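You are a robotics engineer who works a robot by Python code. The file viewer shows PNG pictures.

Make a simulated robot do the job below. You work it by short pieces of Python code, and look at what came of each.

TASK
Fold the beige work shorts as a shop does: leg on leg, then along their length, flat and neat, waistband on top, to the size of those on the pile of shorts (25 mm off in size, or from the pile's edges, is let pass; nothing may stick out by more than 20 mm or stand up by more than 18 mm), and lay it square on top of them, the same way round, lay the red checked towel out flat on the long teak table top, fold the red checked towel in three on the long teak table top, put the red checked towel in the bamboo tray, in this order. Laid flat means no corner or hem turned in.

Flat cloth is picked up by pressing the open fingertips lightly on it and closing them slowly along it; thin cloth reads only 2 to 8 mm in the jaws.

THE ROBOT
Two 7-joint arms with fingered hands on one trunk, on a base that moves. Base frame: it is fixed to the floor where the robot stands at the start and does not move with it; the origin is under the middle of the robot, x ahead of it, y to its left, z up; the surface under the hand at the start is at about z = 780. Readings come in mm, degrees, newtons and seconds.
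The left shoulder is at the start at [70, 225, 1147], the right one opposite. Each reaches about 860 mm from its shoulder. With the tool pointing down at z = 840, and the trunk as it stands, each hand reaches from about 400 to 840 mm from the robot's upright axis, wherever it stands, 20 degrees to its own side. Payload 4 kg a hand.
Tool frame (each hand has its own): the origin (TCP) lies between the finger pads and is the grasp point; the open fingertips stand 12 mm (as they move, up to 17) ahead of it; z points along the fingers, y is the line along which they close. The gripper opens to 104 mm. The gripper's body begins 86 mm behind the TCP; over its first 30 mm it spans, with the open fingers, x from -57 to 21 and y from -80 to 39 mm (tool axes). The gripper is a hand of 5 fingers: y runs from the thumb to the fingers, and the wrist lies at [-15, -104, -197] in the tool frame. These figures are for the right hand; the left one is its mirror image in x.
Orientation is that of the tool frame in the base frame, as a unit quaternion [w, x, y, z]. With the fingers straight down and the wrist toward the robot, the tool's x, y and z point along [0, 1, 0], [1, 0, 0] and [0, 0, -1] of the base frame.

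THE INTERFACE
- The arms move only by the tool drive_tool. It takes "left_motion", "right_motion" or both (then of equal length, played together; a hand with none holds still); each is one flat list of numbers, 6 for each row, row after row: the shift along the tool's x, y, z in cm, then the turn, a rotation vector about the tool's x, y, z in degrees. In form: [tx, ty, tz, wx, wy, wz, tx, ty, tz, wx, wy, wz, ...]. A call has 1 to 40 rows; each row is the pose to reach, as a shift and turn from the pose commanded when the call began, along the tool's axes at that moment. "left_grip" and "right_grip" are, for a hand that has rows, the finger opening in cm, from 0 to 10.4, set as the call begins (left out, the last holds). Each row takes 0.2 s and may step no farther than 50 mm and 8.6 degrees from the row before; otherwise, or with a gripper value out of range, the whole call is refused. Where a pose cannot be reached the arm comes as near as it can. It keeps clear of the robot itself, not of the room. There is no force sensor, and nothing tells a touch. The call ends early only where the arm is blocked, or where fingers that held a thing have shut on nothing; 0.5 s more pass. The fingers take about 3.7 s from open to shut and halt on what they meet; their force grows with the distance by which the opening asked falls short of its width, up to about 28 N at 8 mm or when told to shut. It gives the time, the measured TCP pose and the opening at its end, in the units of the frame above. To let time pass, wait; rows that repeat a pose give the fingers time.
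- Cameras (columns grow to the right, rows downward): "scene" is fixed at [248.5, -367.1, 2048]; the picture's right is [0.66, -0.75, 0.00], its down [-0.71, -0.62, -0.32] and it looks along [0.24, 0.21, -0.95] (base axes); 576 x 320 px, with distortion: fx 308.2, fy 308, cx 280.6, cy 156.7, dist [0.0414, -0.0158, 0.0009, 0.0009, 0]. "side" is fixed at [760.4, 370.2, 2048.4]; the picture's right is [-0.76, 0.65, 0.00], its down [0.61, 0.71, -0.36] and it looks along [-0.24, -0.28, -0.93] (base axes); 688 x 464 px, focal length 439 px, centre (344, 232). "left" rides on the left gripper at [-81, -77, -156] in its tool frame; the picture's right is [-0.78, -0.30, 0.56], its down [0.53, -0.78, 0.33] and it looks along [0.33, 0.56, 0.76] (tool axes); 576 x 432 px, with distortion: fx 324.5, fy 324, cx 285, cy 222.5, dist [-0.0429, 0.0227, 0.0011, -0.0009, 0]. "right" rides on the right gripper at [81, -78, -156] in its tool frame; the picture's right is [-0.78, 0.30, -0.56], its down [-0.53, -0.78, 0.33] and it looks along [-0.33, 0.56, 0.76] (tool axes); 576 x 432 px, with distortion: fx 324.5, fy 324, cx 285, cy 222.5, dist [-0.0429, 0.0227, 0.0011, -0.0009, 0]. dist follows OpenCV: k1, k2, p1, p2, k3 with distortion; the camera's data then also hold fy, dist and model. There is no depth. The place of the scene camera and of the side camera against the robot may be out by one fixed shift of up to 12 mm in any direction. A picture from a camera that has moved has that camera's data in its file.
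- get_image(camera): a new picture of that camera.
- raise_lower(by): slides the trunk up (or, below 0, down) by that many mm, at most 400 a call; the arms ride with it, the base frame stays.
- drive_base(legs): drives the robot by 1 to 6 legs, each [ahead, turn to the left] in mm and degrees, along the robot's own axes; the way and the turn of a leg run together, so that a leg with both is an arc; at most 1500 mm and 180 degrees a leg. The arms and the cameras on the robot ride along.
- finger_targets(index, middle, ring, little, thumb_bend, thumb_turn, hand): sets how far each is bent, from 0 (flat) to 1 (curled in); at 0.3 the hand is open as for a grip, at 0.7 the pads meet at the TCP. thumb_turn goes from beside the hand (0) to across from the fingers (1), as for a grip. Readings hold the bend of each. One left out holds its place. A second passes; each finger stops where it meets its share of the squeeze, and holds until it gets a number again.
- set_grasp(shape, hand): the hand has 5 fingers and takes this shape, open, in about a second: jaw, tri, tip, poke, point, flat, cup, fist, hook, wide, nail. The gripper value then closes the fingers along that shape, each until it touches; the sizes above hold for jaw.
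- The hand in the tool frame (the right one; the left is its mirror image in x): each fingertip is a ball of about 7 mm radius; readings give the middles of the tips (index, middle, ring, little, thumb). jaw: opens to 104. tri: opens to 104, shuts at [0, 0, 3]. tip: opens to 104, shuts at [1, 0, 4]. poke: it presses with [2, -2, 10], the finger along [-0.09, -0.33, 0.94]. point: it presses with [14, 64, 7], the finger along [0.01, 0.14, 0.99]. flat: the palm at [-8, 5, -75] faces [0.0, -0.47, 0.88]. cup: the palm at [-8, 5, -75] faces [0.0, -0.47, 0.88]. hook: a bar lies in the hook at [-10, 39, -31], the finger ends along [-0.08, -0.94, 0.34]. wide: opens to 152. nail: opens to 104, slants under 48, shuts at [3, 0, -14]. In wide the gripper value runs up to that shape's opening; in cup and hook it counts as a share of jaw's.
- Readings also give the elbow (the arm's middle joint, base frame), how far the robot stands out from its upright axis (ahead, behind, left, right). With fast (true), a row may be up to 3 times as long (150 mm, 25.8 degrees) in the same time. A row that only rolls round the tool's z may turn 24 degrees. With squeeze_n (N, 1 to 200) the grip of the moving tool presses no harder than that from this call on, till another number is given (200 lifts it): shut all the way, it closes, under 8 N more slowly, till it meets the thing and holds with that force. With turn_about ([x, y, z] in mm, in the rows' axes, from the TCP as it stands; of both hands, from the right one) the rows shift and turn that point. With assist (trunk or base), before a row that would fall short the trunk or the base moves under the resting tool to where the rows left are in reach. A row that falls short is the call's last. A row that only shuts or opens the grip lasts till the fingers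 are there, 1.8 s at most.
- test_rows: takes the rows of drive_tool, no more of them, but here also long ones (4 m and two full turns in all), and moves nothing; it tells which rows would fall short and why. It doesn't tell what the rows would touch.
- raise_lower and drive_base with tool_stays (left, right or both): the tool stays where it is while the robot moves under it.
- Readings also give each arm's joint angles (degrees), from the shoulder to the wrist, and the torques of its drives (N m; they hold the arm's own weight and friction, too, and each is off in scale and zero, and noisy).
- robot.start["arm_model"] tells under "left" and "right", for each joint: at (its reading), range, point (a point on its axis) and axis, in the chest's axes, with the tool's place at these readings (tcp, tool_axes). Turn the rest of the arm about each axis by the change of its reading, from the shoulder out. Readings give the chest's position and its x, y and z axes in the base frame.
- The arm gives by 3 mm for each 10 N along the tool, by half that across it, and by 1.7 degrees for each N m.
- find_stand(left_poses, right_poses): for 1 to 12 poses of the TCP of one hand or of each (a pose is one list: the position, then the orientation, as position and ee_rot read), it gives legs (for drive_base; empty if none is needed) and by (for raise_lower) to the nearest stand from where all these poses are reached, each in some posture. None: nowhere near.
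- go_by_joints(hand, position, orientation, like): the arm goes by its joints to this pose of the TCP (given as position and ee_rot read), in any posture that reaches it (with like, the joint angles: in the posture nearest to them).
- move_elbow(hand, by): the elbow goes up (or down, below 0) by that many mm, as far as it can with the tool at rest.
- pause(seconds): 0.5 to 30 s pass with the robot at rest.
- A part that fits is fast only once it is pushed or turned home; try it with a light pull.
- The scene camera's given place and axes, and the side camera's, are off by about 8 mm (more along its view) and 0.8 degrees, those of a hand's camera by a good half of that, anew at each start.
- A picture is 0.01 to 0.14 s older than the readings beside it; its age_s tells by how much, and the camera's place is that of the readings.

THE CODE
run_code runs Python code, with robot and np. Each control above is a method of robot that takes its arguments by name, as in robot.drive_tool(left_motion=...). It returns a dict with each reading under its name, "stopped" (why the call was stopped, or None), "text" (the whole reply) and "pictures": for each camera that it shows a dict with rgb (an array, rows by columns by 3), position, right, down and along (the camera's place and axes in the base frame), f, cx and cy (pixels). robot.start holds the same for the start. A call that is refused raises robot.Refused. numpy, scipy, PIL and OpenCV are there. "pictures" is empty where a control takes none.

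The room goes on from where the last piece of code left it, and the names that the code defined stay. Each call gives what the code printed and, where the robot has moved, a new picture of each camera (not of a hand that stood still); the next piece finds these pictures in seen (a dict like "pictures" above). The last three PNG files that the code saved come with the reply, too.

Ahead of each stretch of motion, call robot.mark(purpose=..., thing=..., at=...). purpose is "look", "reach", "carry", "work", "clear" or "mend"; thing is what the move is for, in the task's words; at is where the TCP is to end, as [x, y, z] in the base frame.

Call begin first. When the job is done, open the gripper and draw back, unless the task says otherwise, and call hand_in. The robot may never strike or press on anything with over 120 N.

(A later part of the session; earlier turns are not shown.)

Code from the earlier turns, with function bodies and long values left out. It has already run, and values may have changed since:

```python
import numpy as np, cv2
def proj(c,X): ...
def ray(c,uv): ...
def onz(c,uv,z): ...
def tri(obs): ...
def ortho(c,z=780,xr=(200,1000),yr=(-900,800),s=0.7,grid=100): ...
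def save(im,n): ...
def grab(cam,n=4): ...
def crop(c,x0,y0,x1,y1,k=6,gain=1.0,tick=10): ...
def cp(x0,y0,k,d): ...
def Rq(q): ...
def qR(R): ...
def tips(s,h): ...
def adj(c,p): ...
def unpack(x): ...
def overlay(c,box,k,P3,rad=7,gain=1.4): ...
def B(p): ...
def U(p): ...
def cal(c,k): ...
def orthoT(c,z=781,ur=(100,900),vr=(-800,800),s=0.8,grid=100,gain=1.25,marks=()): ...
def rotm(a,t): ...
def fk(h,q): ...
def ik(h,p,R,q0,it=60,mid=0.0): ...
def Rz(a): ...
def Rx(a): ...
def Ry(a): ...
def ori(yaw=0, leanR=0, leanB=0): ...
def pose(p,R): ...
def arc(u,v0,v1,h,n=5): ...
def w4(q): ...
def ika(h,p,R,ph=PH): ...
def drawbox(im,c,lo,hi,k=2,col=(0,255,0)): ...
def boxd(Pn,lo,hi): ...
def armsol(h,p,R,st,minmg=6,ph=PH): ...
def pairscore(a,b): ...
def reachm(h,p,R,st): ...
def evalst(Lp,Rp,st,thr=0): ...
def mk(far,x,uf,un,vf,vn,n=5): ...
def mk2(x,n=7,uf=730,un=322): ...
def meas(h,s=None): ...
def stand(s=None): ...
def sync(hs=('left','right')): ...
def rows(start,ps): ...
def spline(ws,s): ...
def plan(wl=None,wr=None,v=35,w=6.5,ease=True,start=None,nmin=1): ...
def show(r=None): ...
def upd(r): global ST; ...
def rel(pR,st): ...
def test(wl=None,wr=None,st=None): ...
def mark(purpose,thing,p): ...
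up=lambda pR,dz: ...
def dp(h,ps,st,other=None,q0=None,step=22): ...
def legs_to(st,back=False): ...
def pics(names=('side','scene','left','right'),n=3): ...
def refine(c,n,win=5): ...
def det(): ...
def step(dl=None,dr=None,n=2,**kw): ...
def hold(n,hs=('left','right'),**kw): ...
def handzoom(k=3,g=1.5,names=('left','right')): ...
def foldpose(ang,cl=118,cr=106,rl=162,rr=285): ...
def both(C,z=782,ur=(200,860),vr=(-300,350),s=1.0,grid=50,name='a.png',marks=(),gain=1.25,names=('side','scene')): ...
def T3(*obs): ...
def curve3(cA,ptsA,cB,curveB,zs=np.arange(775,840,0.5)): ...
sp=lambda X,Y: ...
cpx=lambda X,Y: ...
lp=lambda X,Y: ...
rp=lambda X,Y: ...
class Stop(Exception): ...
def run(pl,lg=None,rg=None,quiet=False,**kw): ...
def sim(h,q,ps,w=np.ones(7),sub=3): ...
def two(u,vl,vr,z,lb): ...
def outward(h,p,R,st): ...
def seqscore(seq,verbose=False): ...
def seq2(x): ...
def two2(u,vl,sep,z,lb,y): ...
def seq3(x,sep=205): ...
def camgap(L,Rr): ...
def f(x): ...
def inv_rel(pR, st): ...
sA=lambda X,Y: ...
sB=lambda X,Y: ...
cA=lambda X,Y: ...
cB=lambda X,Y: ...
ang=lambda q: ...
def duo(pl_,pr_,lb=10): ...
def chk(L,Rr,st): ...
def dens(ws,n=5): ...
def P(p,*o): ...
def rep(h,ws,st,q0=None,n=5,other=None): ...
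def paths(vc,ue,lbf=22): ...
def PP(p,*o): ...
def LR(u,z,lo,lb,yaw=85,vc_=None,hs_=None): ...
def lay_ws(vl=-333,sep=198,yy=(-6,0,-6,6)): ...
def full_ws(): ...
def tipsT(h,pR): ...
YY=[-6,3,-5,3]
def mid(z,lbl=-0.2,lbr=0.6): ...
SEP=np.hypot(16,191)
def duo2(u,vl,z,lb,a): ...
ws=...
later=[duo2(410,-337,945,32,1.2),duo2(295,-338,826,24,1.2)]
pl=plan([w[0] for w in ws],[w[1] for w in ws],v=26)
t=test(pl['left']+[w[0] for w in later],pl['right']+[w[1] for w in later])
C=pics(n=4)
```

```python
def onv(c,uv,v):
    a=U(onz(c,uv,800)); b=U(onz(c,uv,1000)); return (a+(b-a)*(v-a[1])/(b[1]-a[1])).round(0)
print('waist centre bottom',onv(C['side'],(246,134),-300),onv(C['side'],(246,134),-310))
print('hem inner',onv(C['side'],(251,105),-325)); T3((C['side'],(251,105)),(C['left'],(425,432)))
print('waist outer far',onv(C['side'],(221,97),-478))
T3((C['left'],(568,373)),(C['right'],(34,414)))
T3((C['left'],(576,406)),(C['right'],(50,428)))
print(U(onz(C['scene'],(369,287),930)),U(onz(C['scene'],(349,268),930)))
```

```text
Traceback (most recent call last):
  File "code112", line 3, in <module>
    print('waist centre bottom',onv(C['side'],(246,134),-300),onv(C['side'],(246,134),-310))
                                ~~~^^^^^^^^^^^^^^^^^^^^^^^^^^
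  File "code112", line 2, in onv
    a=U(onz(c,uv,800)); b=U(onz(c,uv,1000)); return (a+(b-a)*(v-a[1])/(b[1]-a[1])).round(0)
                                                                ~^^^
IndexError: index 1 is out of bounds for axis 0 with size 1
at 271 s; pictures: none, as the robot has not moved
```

```python
def OZ(c,uv,z): return np.ravel(U(onz(c,uv,z)))
def onv(c,uv,v):
    a=OZ(c,uv,800); b=OZ(c,uv,1000); return (a+(b-a)*(v-a[1])/(b[1]-a[1])).round(0)
print('waist centre bottom',onv(C['side'],(246,134),-300),onv(C['side'],(246,134),-310))
print('hem inner',onv(C['side'],(251,105),-325)); T3((C['side'],(251,105)),(C['left'],(425,432)))
print('waist outer far',onv(C['side'],(221,97),-478))
T3((C['left'],(568,373)),(C['right'],(34,414)))
T3((C['left'],(576,406)),(C['right'],(50,428)))
print(OZ(C['scene'],(369,287),930),OZ(C['scene'],(349,268),930))
```

```text
waist centre bottom [ 554. -300.  845.] [ 553. -310.  831.]
hem inner [ 507. -325.  934.]
[ 504.4 -341.7  913.3] [0.2, 0.2]
waist outer far [ 569. -478.  835.]
[ 521.2 -452.1  870.4] [1.0, 1.0]
[ 625.2 -472.1  625.1] [7.8, 7.8]
[ 508.6 -529.8  930. ] [ 492.9 -446.3  930. ]
at 271 s; pictures: none, as the robot has not moved
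```

```python
ws=[duo2(516,-337,1046,33,1.2),duo2(456,-337,970,33,1.2),duo2(400,-337,920,32,1.2)]
pl=plan([w[0] for w in ws],[w[1] for w in ws],v=20)
t=test(pl['left'],pl['right'])
if 'short' not in t:
    mark('carry','beige work shorts',ws[-1][0][0]); run(pl); det()
    C=pics(n=3)
    save(np.hstack([crop(C['side'],220,20,340,150,7,1.4),crop(C['scene'],260,190,380,320,7,1.3)]),'a.png')
```

```text
every row is in reach
left fingertips at the last pose, as now bent (base frame): [[311.0, -427.0, 918.0], [316.0, -412.0, 916.0], [319.0, -395.0, 919.0], [351.0, -389.0, 951.0], [298.0, -417.0, 909.0]]
right fingertips at the last pose, as now bent (base frame): [[274.0, -602.0, 917.0], [272.0, -616.0, 916.0], [268.0, -635.0, 919.0], [261.0, -650.0, 930.0], [257.0, -605.0, 908.0]]
t 273.6 stopped None stand [-118.7   20.8  -26.5 1135. ]
  left [ 400.  -337.9  919.6] err [-0.  -0.9 -0.4] 0.4 gap 0.0 elbow [ 301.   -3. 1057.] q [  76.   -7.  -93.   77.    9. -101.  100.]
  right [ 403.5 -529.2  919. ] err [-0.6 -0.6 -1. ] 0.2 gap 0.0 elbow [ -94. -515. 1019.] q [ 56.  50. -54.  79.  92. -27. -25.]
   left [[-6.1, 1.5, 2.6], [10.3, 0.0, 4.0], [26.6, -0.8, -0.3], [-1.2, -17.0, 1.6]] [16.85, -2.45, 8.28, 2.09, -1.22, -0.43, 0.01]
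   right [[6.0, -0.1, 3.4], [-8.1, 1.4, 3.8], [-27.2, 0.0, 0.1], [1.3, -17.3, 2.6]] [13.15, 8.52, 7.83, 3.98, 0.2, 1.23, 0.05]
at 274 s; pictures: scene, right, left, side, a.png
```

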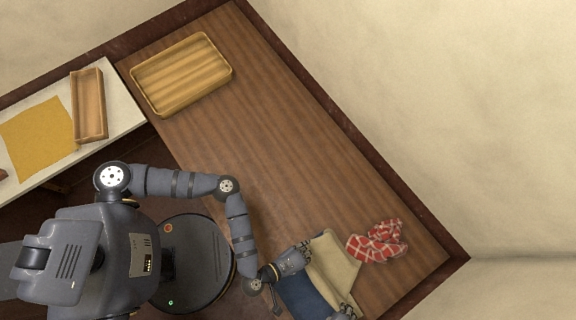

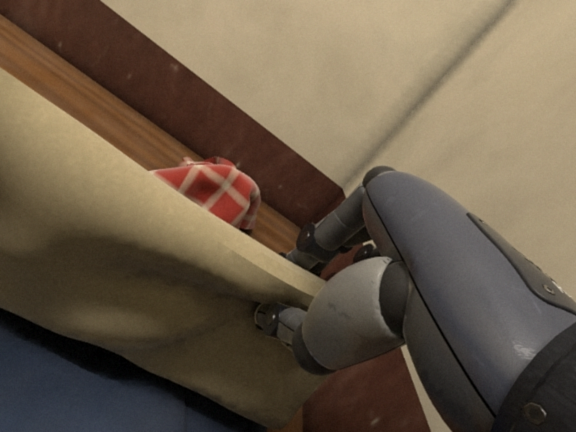

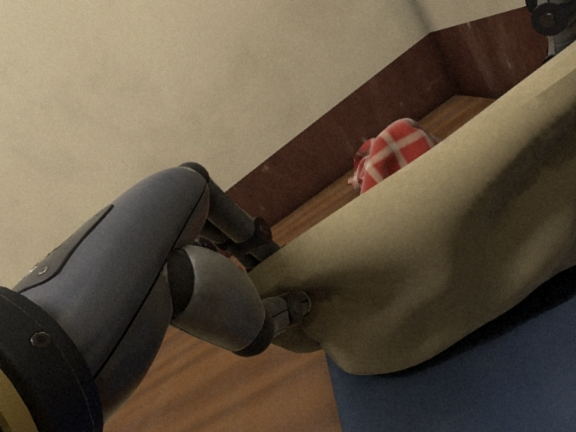

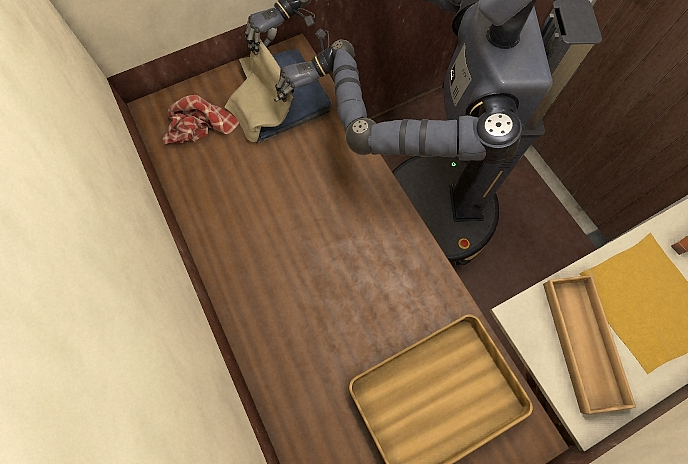

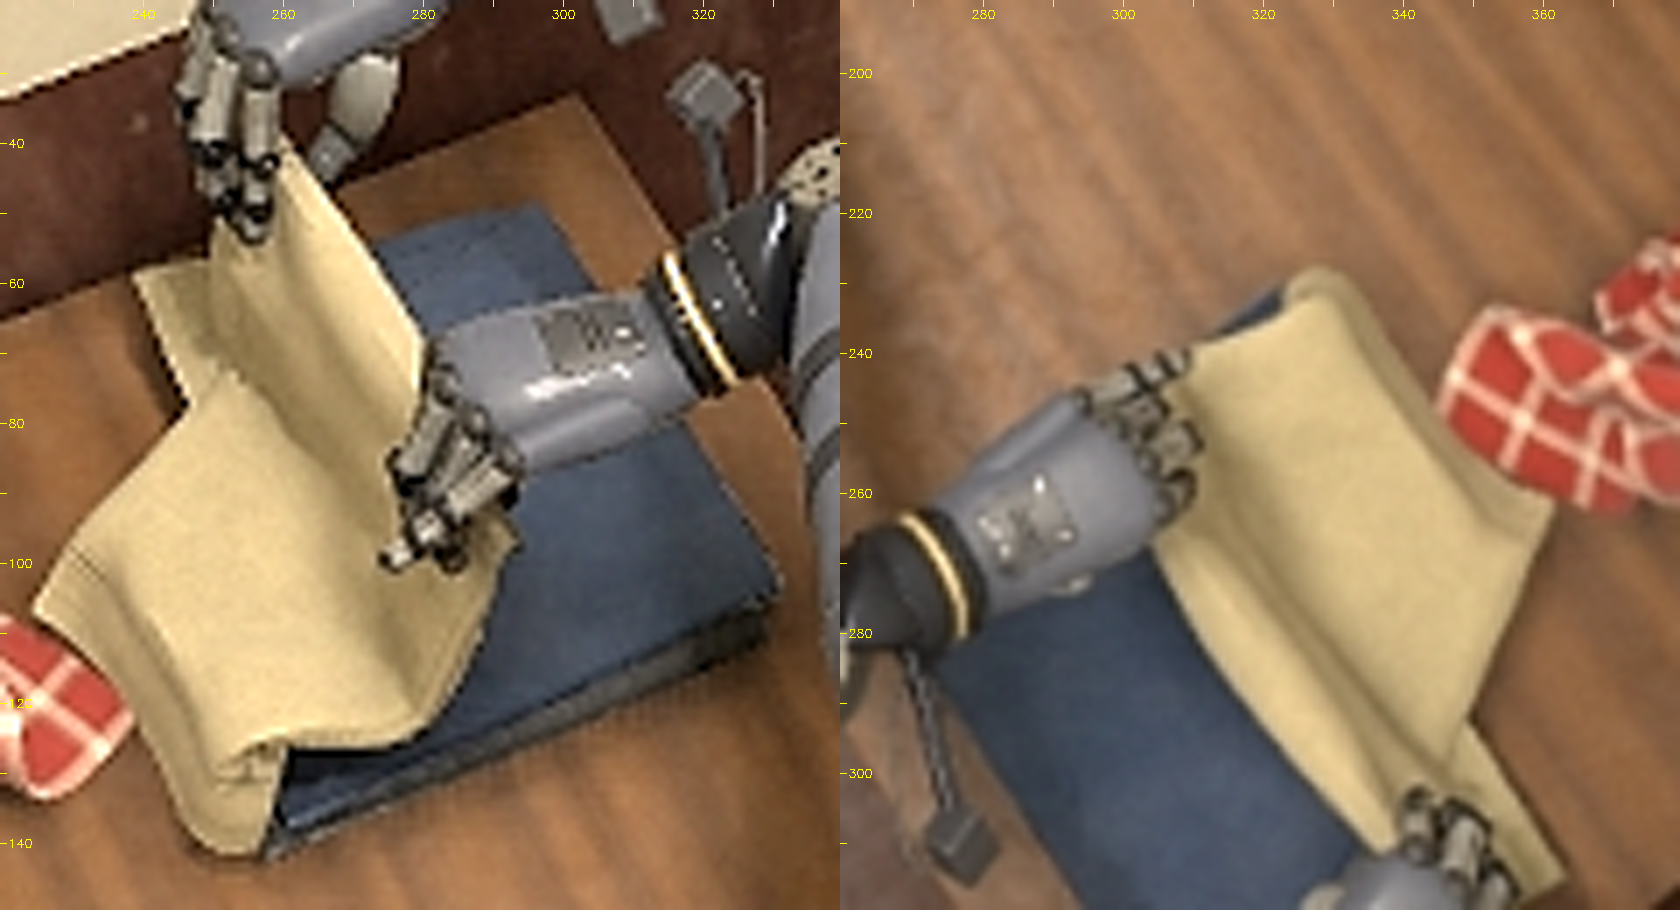

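```python
ws=[duo2(335,-337,872,29,1.2),duo2(290,-337,833,25,1.2)]
pl=plan([w[0] for w in ws],[w[1] for w in ws],v=16)
t=test(pl['left'],pl['right'])
if 'short' not in t:
    mark('carry','beige work shorts',ws[-1][0][0]); run(pl); det()
    C=pics(n=3)
    save(np.hstack([crop(C['side'],220,20,350,150,7,1.4),crop(C['scene'],250,190,380,320,7,1.3)]),'a.png')
    both(C,z=812,ur=(200,600),vr=(-670,-240),s=2,name='b.png')
```

```text
every row is in reach
left fingertips at the last pose, as now bent (base frame): [[204.0, -401.0, 831.0], [209.0, -386.0, 829.0], [212.0, -369.0, 831.0], [248.0, -364.0, 859.0], [190.0, -391.0, 824.0]]
right fingertips at the last pose, as now bent (base frame): [[167.0, -577.0, 830.0], [166.0, -591.0, 829.0], [161.0, -609.0, 831.0], [155.0, -625.0, 843.0], [149.0, -579.0, 823.0]]
t 276.3 stopped None stand [-118.6   21.5  -26.4 1134.7]
  left [ 290.6 -338.   835.8] err [ 0.6 -1.   2.8] 0.6 gap 0.0 elbow [252. -22. 990.] q [  63.  -14.  -94.   78.    4. -109.  106.]
  right [ 294.4 -528.5  834.6] err [0.4 0.2 1.6] 0.4 gap 0.0 elbow [-185. -523. 1024.] q [ 42.  64. -55.  91.  98. -20. -29.]
   left [[-6.1, 0.5, 4.0], [9.1, -1.3, 3.1], [26.6, -0.8, -0.3], [-0.9, -17.7, 2.2]] [9.77, -5.99, 6.97, 3.39, 0.35, 0.34, -0.08]
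   right [[6.0, -0.1, 3.4], [-8.1, 1.0, 4.3], [-27.2, 0.0, 0.1], [1.3, -17.3, 2.6]] [7.63, 13.88, 5.45, 2.74, -0.09, -0.08, -0.02]
at 276 s; pictures: scene, right, left, side, a.png, b.png
```

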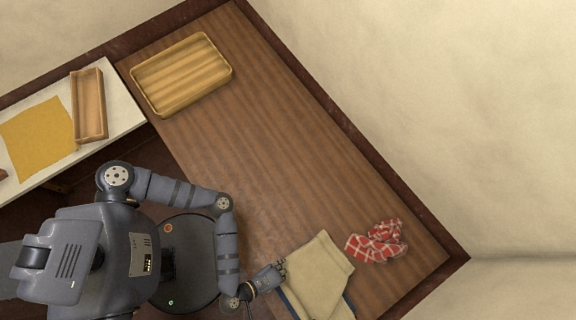

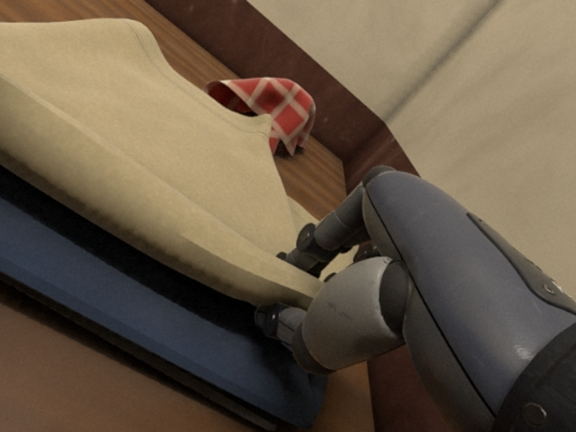

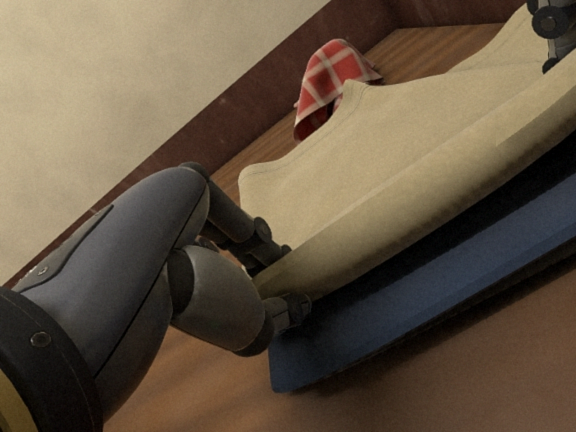

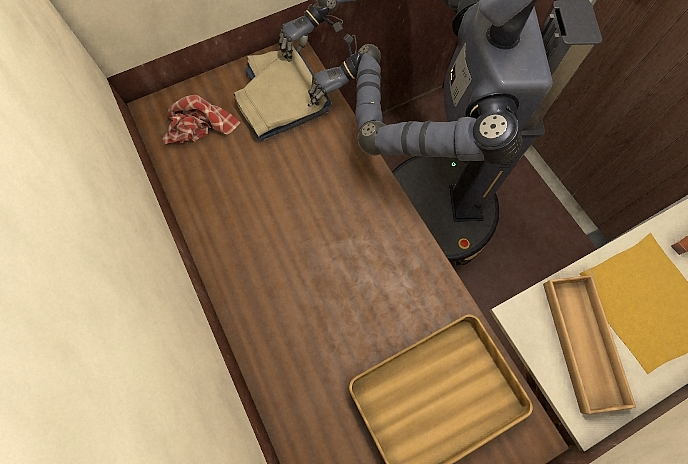

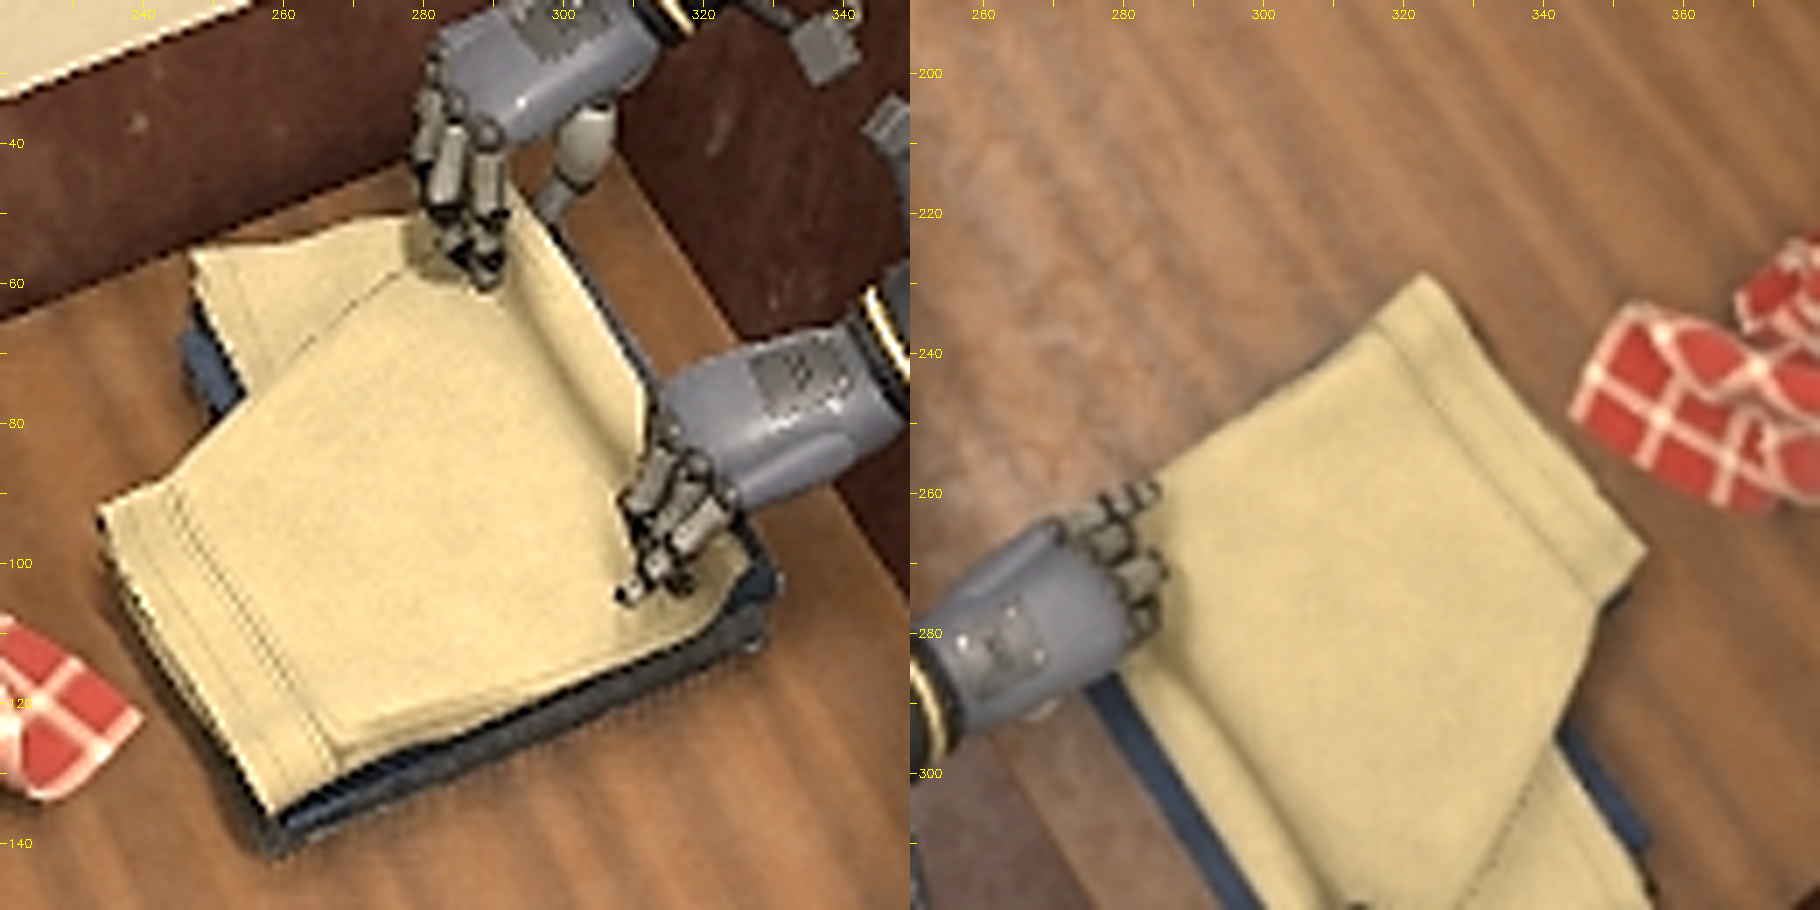

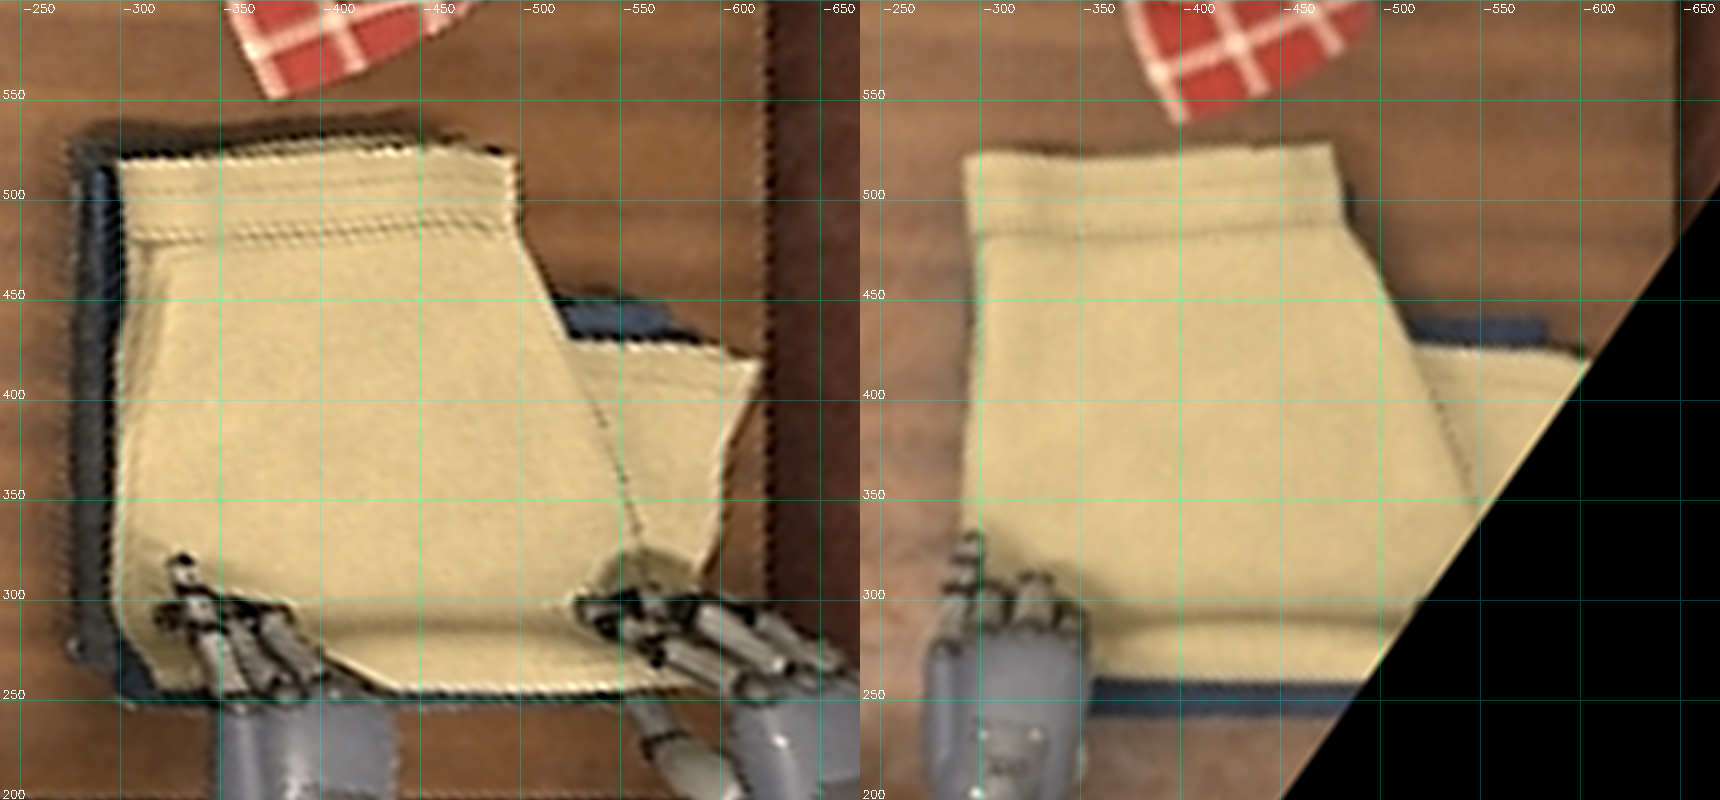

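```python
mark('clear','beige work shorts',(262,-337,846))
w=duo2(286,-337,841,22,1.2); run(plan([w[0]],[w[1]],v=10),quiet=True)
ws=[duo2(280,-337,845,14,1.2),duo2(262,-337,846,8,1.2)]
pl=plan([w[0] for w in ws],[w[1] for w in ws],v=6,w=3)
t=test(pl['left'],pl['right'])
if 'short' not in t:
    run(pl,lg=50,rg=50); det()
    C=pics(n=3); save(np.hstack([crop(C['left'],200,150,576,432,2,1.7),crop(C['right'],0,150,376,432,2,1.7)]),'h.png')
```

```text
every row is in reach
left fingertips at the last pose, as now bent (base frame): [[176.0, -395.0, 842.0], [179.0, -379.0, 842.0], [184.0, -363.0, 844.0], [226.0, -359.0, 860.0], [160.0, -384.0, 841.0]]
right fingertips at the last pose, as now bent (base frame): [[138.0, -570.0, 842.0], [137.0, -584.0, 841.0], [133.0, -603.0, 844.0], [131.0, -619.0, 855.0], [120.0, -572.0, 841.0]]
t 279.1 stopped None stand [-118.9   20.7  -26.5 1134.8]
  left [ 261.4 -337.6  846.3] err [-0.6 -0.6  0.3] 0.1 gap 49.8 elbow [ 269.  -19. 1012.] q [  67.  -12.  -88.   82.   22. -107.  107.]
  right [ 265.9 -529.3  845.9] err [-0.1 -0.7 -0.1] 0.1 gap 50.4 elbow [-172. -531. 1049.] q [ 53.  65. -60.  93.  85. -42. -10.]
   left [[-5.7, 32.7, 3.8], [10.7, 33.5, 4.2], [27.4, 32.9, -1.1], [0.3, -33.3, 3.2]] [13.72, -3.32, 8.28, 2.66, -0.91, -0.22, -0.01]
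   right [[6.2, 32.3, 3.6], [-10.9, 32.0, 3.7], [-27.1, 32.3, 0.5], [-0.1, -32.4, 2.8]] [9.34, 9.26, 7.77, 2.1, 0.2, 1.08, -0.04]
at 279 s; pictures: scene, right, left, side, h.png
```

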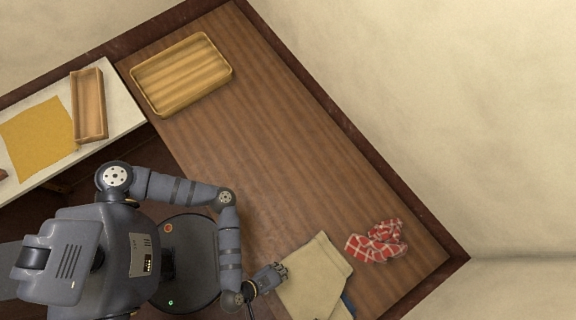

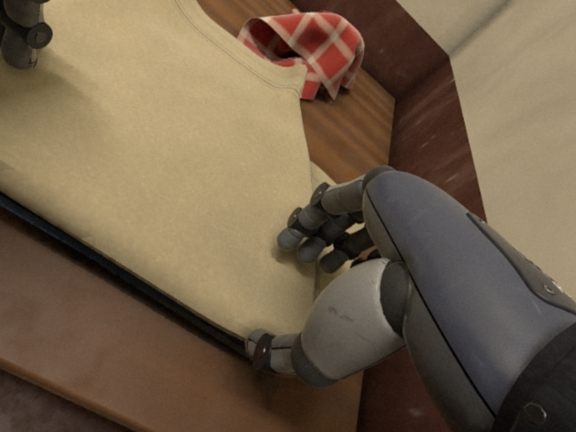

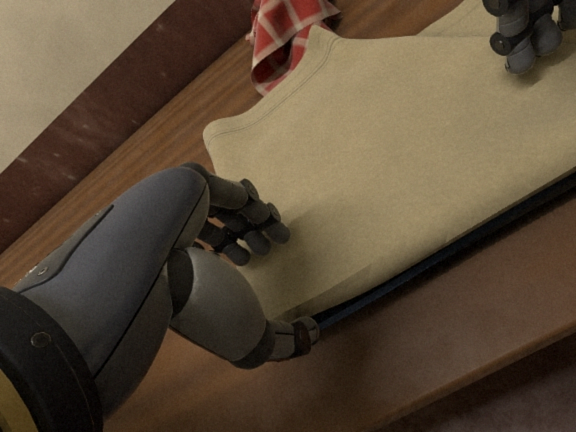

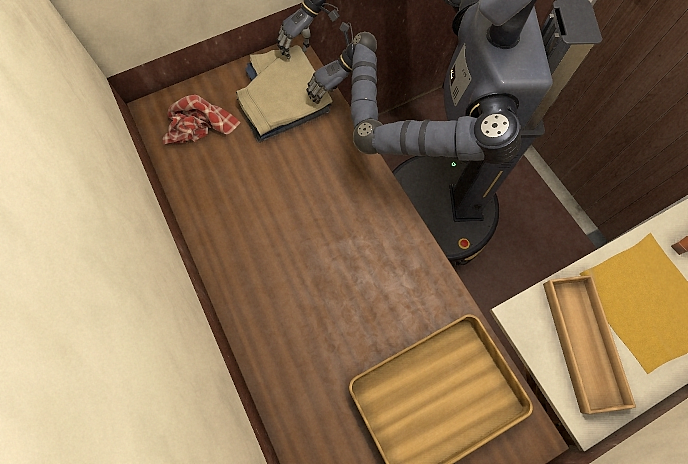

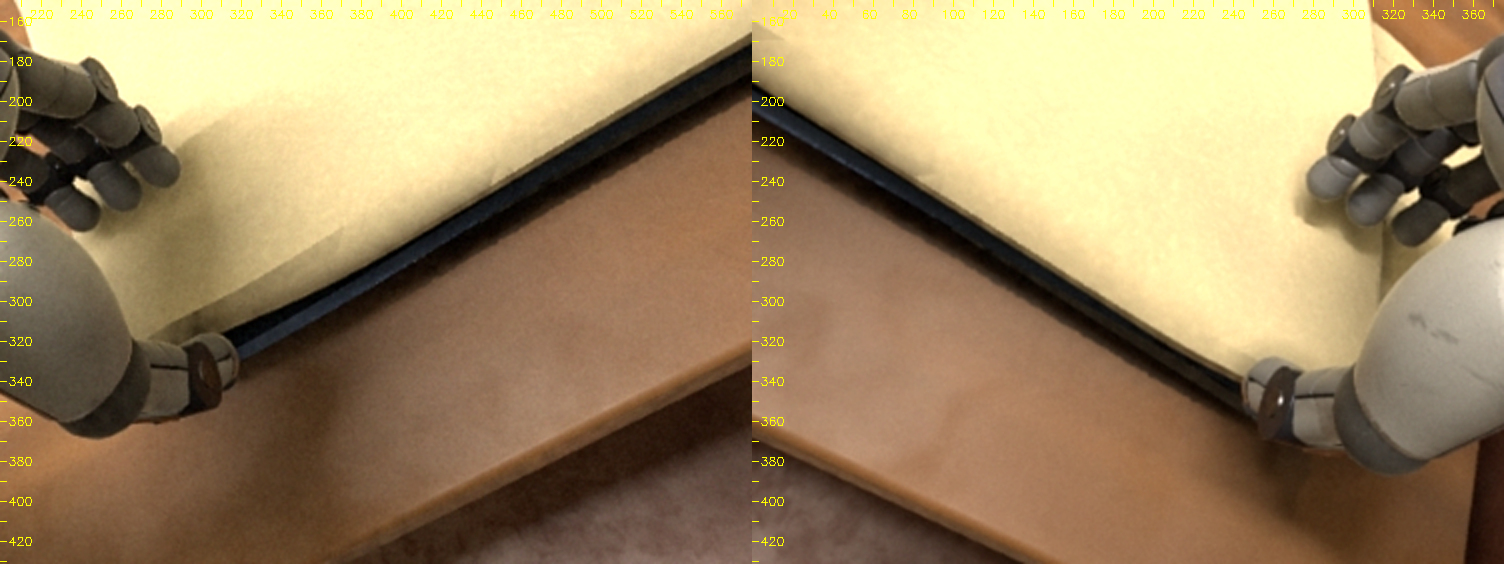

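```python
C=pics(n=5)
both(C,z=825,ur=(200,580),vr=(-660,-260),s=2.2,name='b.png')
save(np.hstack([crop(C['left'],190,10,400,200,4,1.4),crop(C['right'],160,0,370,190,4,1.4)]),'h.png')
save(np.hstack([crop(C['side'],225,35,345,150,8,1.3),crop(C['scene'],260,205,380,320,8,1.3)]),'a.png')
```

```text
at 279 s; pictures: b.png, h.png, a.png
```

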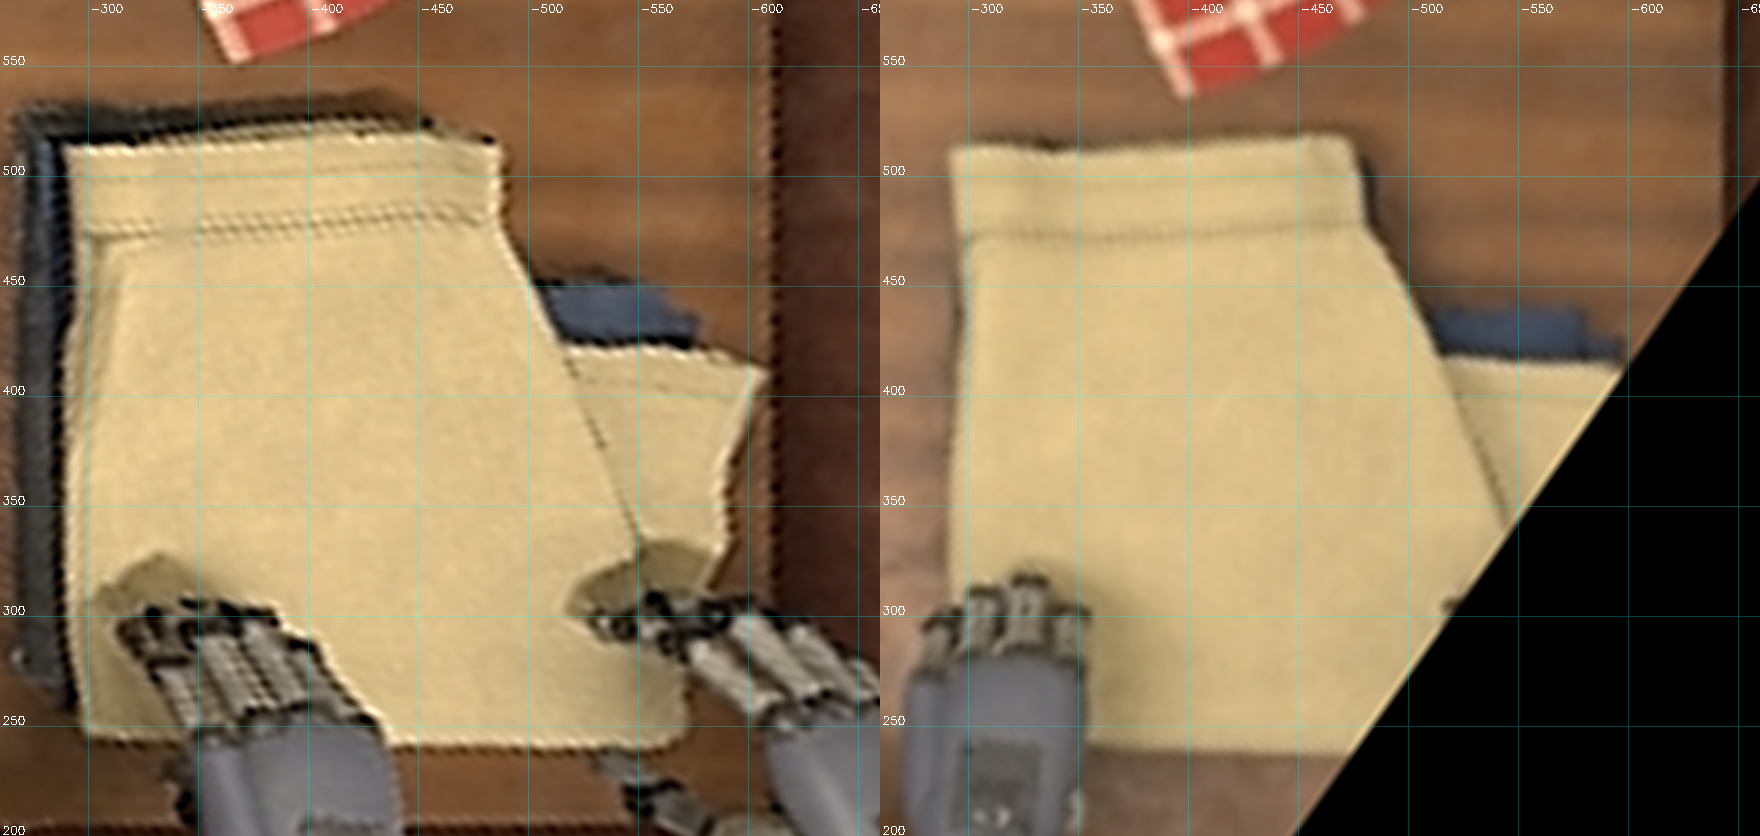

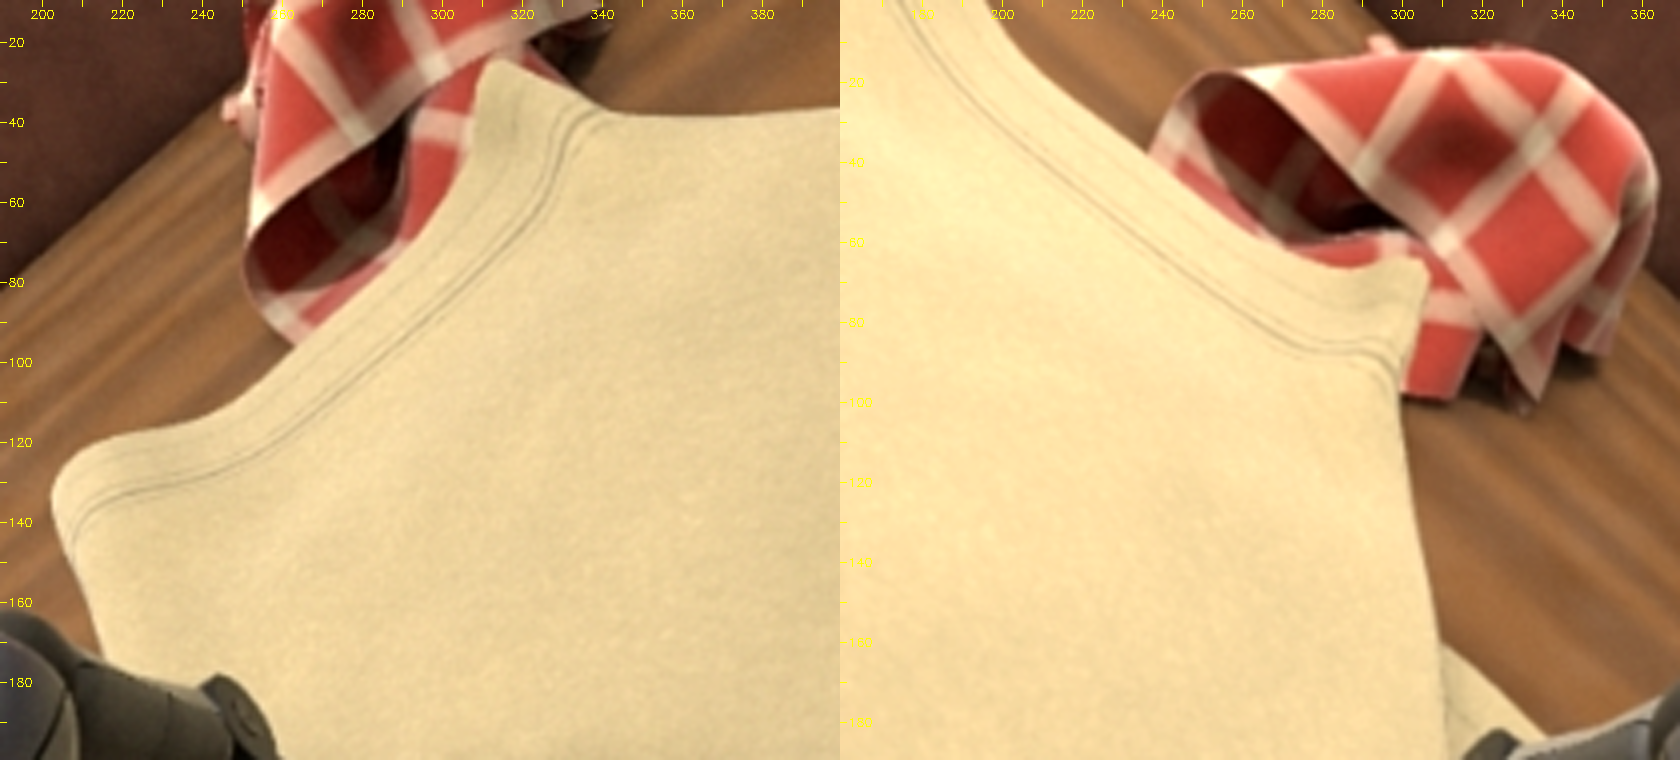

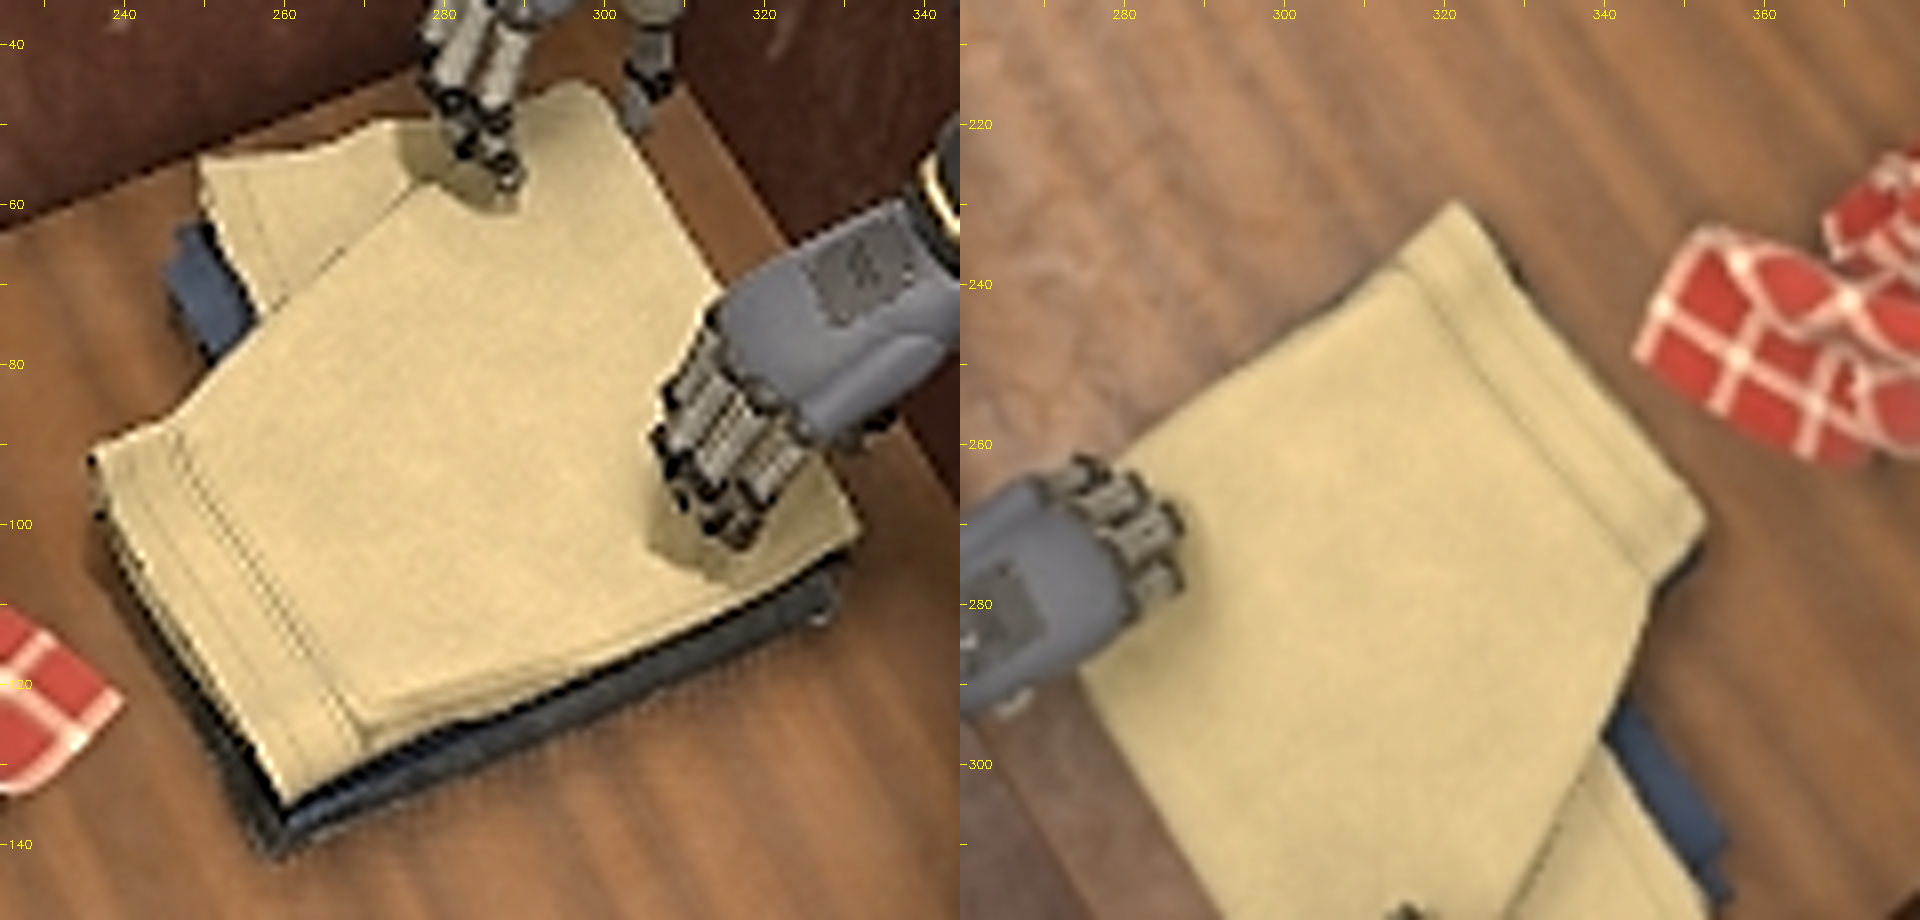

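```python
def onu(c,uv,u):
    a=OZ(c,uv,800); b=OZ(c,uv,850); return (a+(b-a)*(u-a[0])/(b[0]-a[0])).round(0)
T3((C['left'],(314,24)),(C['right'],(304,64))); T3((C['left'],(314,24)),(C['side'],(236,91))); T3((C['left'],(314,24)),(C['scene'],(353,269)))
T3((C['left'],(337,36)),(C['right'],(297,91)))
for uv,u in [((203,133),512),((208,123),512),((220,117),511),((240,113),511),((255,103),511),((270,90),513),((290,73),515),((303,55),517),((309,36),517),((314,24),515)]: print(uv,onu(C['left'],uv,u))
print('seam')
for uv,u in [((208,145),474),((213,136),473),((225,131),473),((250,125),473),((280,100),475),((305,77),478),((325,58),479),((333,39),478)]: print(uv,onu(C['left'],uv,u))
```

```text
[ 492.7 -465.3  855.1] [1.3, 1.3]
[ 516.6 -469.9  843.7] [0.0, 0.0]
[ 515.3 -469.2  844.2] [0.5, 0.5]
[ 472.8 -475.4  838.9] [0.5, 0.5]
(203, 133) [ 512. -299.  831.]
(208, 123) [ 512. -312.  837.]
(220, 117) [ 511. -328.  833.]
(240, 113) [ 511. -348.  822.]
(255, 103) [ 511. -369.  819.]
(270, 90) [ 513. -392.  819.]
(290, 73) [ 515. -421.  819.]
(303, 55) [ 517. -444.  825.]
(309, 36) [ 517. -460.  837.]
(314, 24) [ 515. -470.  844.]
seam
(208, 145) [ 474. -304.  834.]
(213, 136) [ 473. -316.  839.]
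(225, 131) [ 473. -329.  835.]
(250, 125) [ 473. -353.  822.]
(280, 100) [ 475. -395.  822.]
(305, 77) [ 478. -430.  823.]
(325, 58) [ 479. -457.  825.]
(333, 39) [ 478. -472.  836.]
at 279 s; pictures: none, as the robot has not moved
```

```python
for yl,yr,lb in ((-75,70,4),(-60,55,4),(-75,45,4),(-85,80,6)):
    print(yl,yr); chk(PP((492,-303,830),yl,0,lb),PP((492,-468,828),yr,0,lb),stand())
    test([PP((400,-310,880),yl/2,0,lb),PP((492,-303,830),yl,0,lb)],[PP((400,-500,880),yr/2,0,lb),PP((492,-468,828),yr,0,lb)])
```

```text
-75 70
  left [ 492. -303.  830.] reach 48 ('q', array([ 83.,  11., -99.,  56.,  88., -40.,  -3.]), 'clr', 67, 'wall', 419, 'el', array([ 354.,   84., 1092.]))
  right [ 492. -468.  828.] reach -88 None
right hand would fall short: row 2 (row 2: the arm is stretched; short by 67.0 mm and 21.0 degrees; no clear posture reaches the last pose from here; it does with the base 200.0 mm ahead and 0.0 to the left; with assist the robot looks for a place from which the rows are in reach)
left fingertips at the last pose, as now bent (base frame): [[403.0, -441.0, 826.0], [420.0, -441.0, 827.0], [436.0, -440.0, 832.0], [450.0, -441.0, 845.0], [407.0, -375.0, 826.0]]
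right fingertips at the last pose, as now bent (base frame): [[384.0, -539.0, 824.0], [398.0, -548.0, 825.0], [412.0, -557.0, 830.0], [425.0, -564.0, 843.0], [353.0, -597.0, 824.0]]
-60 55
  left [ 492. -303.  830.] reach 62 ('q', array([ 83.,  11., -99.,  62.,  69., -42.,  27.]), 'clr', 67, 'wall', 412, 'el', array([ 354.,   86., 1092.]))
  right [ 492. -468.  828.] reach -61 None
right hand would fall short: row 2 (row 2: the arm is stretched; short by 48.0 mm and 12.0 degrees; no clear posture reaches the last pose from here; it does with the base 100.0 mm ahead and 0.0 to the left; with assist the robot looks for a place from which the rows are in reach)
left fingertips at the last pose, as now bent (base frame): [[412.0, -441.0, 827.0], [428.0, -437.0, 828.0], [443.0, -431.0, 833.0], [457.0, -429.0, 846.0], [399.0, -377.0, 826.0]]
right fingertips at the last pose, as now bent (base frame): [[391.0, -543.0, 825.0], [402.0, -556.0, 826.0], [414.0, -568.0, 831.0], [424.0, -578.0, 843.0], [347.0, -591.0, 823.0]]
-75 45
  left [ 492. -303.  830.] reach 48 ('q', array([ 83.,  11., -99.,  56.,  88., -40.,  -3.]), 'clr', 67, 'wall', 419, 'el', array([ 354.,   84., 1092.]))
  right [ 492. -468.  828.] reach -43 None
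right hand would fall short: row 2 (row 2: the arm is stretched; short by 34.0 mm and 7.0 degrees; no clear posture reaches the last pose from here; it does with the base 100.0 mm ahead and 0.0 to the left; it does with the tool turned by [-25.0, -16.0, -2.0] degrees about the base axes; with assist the robot looks for a place from which the rows are in reach)
left fingertips at the last pose, as now bent (base frame): [[403.0, -441.0, 826.0], [420.0, -441.0, 827.0], [436.0, -440.0, 832.0], [450.0, -441.0, 845.0], [407.0, -375.0, 826.0]]
right fingertips at the last pose, as now bent (base frame): [[395.0, -547.0, 825.0], [404.0, -562.0, 826.0], [414.0, -575.0, 831.0], [422.0, -587.0, 843.0], [343.0, -586.0, 823.0]]
-85 80
  left [ 492. -303.  830.] reach 40 ('q', array([  84.,   10., -102.,   52.,  101.,  -39.,  -22.]), 'clr', 65, 'wall', 419, 'el', array([ 352.,   78., 1098.]))
  right [ 492. -468.  828.] reach -98 None
right hand would fall short: row 2 (row 2: the arm is stretched; short by 73.0 mm and 26.0 degrees; no clear posture reaches the last pose from here; it does with the base 200.0 mm ahead and 0.0 to the left; with assist the robot looks for a place from which the rows are in reach)
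left fingertips at the last pose, as now bent (base frame): [[398.0, -439.0, 826.0], [415.0, -443.0, 827.0], [430.0, -444.0, 833.0], [443.0, -448.0, 846.0], [413.0, -376.0, 827.0]]
right fingertips at the last pose, as now bent (base frame): [[379.0, -537.0, 824.0], [394.0, -544.0, 825.0], [410.0, -550.0, 831.0], [422.0, -554.0, 845.0], [358.0, -599.0, 824.0]]
at 279 s; pictures: scene, side
```

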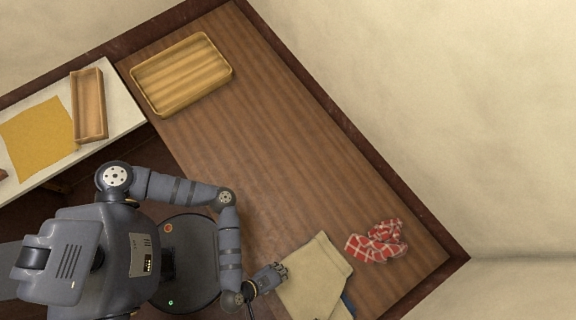

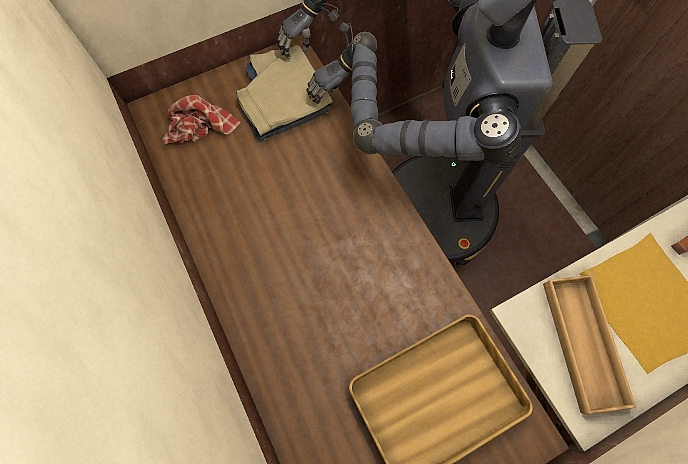

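```python
def prs(zl,zr,ul=493,vl=-301,ur=489,vr=-461): return PP((ul,vl,zl),-78,0,2),PP((ur,vr,zr),2,0,3)
wl=[PP((330,-315,885),-30,-4,6),PP((460,-303,880),-70,0,3),prs(855,0)[0]]
wr=[PP((330,-510,885),3,2,6),PP((455,-462,885),2,0,4),prs(0,862,vr=-455)[1]]
pl=plan(wl,wr); print(min(camgap(a,b) for a,b in zip(pl['left'],pl['right'])))
t=test(pl['left']+[prs(826,0)[0]],pl['right']+[prs(0,825)[1]]); chk(*prs(828,828),stand())
if 'short' not in t:
    mark('work','beige work shorts',(490,-461,828))
    run(pl,lg=0,rg=14,quiet=True)
    a,b=prs(828,827); run(plan([a],[b],v=10)); det()
    for h in ('left','right'): print(tipsT(h,meas(h)).round(1)[[0,1,2,4]].tolist())
```

```text
71.96613265492175
every row is in reach
left fingertips at the last pose, as now bent (base frame): [[403.0, -439.0, 822.0], [420.0, -440.0, 822.0], [436.0, -439.0, 827.0], [450.0, -442.0, 840.0], [410.0, -374.0, 823.0]]
right fingertips at the last pose, as now bent (base frame): [[402.0, -562.0, 822.0], [399.0, -578.0, 822.0], [397.0, -595.0, 826.0], [394.0, -610.0, 838.0], [338.0, -555.0, 820.0]]
  left [ 493. -301.  828.] reach 39 ('q', array([  84.,   10., -102.,   52.,   99.,  -39.,  -13.]), 'clr', 65, 'wall', 421, 'el', array([ 353.,   79., 1097.]))
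  right [ 489. -461.  828.] reach 26 ('q', array([  84.,   22., -103.,   45.,  102.,  -35.,   -9.]), 'clr', 83, 'wall', 137, 'el', array([  76., -443., 1096.]))
   apart 68
t 283.8 stopped None stand [-119.6   21.4  -26.5 1135.3]
  left [ 492.  -302.5  829.9] err [-1.  -1.5  1.9] 0.2 gap 0.0 elbow [ 344.   82. 1049.] q [ 74.  10. -79.  52.  78. -50. -13.]
  right [ 488.1 -460.6  830.1] err [-0.9  0.4  3.1] 0.4 gap 13.7 elbow [  67. -433. 1034.] q [ 70.  20. -65.  46.  71. -49. -10.]
   left [[-7.8, 5.8, 4.0], [10.8, -1.5, 3.4], [26.8, -0.2, 1.2], [-0.1, 7.7, -2.2]] [17.27, -0.37, 7.22, 2.54, -0.09, 0.21, 0.01]
   right [[6.1, 14.4, 5.1], [-11.4, 13.3, 3.9], [-27.7, 15.3, 1.4], [0.4, -15.0, 3.3]] [13.64, 1.67, 3.53, 3.52, -0.04, 0.42, 0.01]
[[485.7, -309.9, 825.7], [502.4, -298.8, 826.9], [518.2, -296.7, 829.7], [493.4, -310.1, 832.2]]
[[502.6, -453.9, 825.8], [502.1, -471.4, 827.0], [504.5, -487.7, 829.6], [473.4, -460.7, 825.9]]
at 284 s; pictures: scene, right, left, side
```

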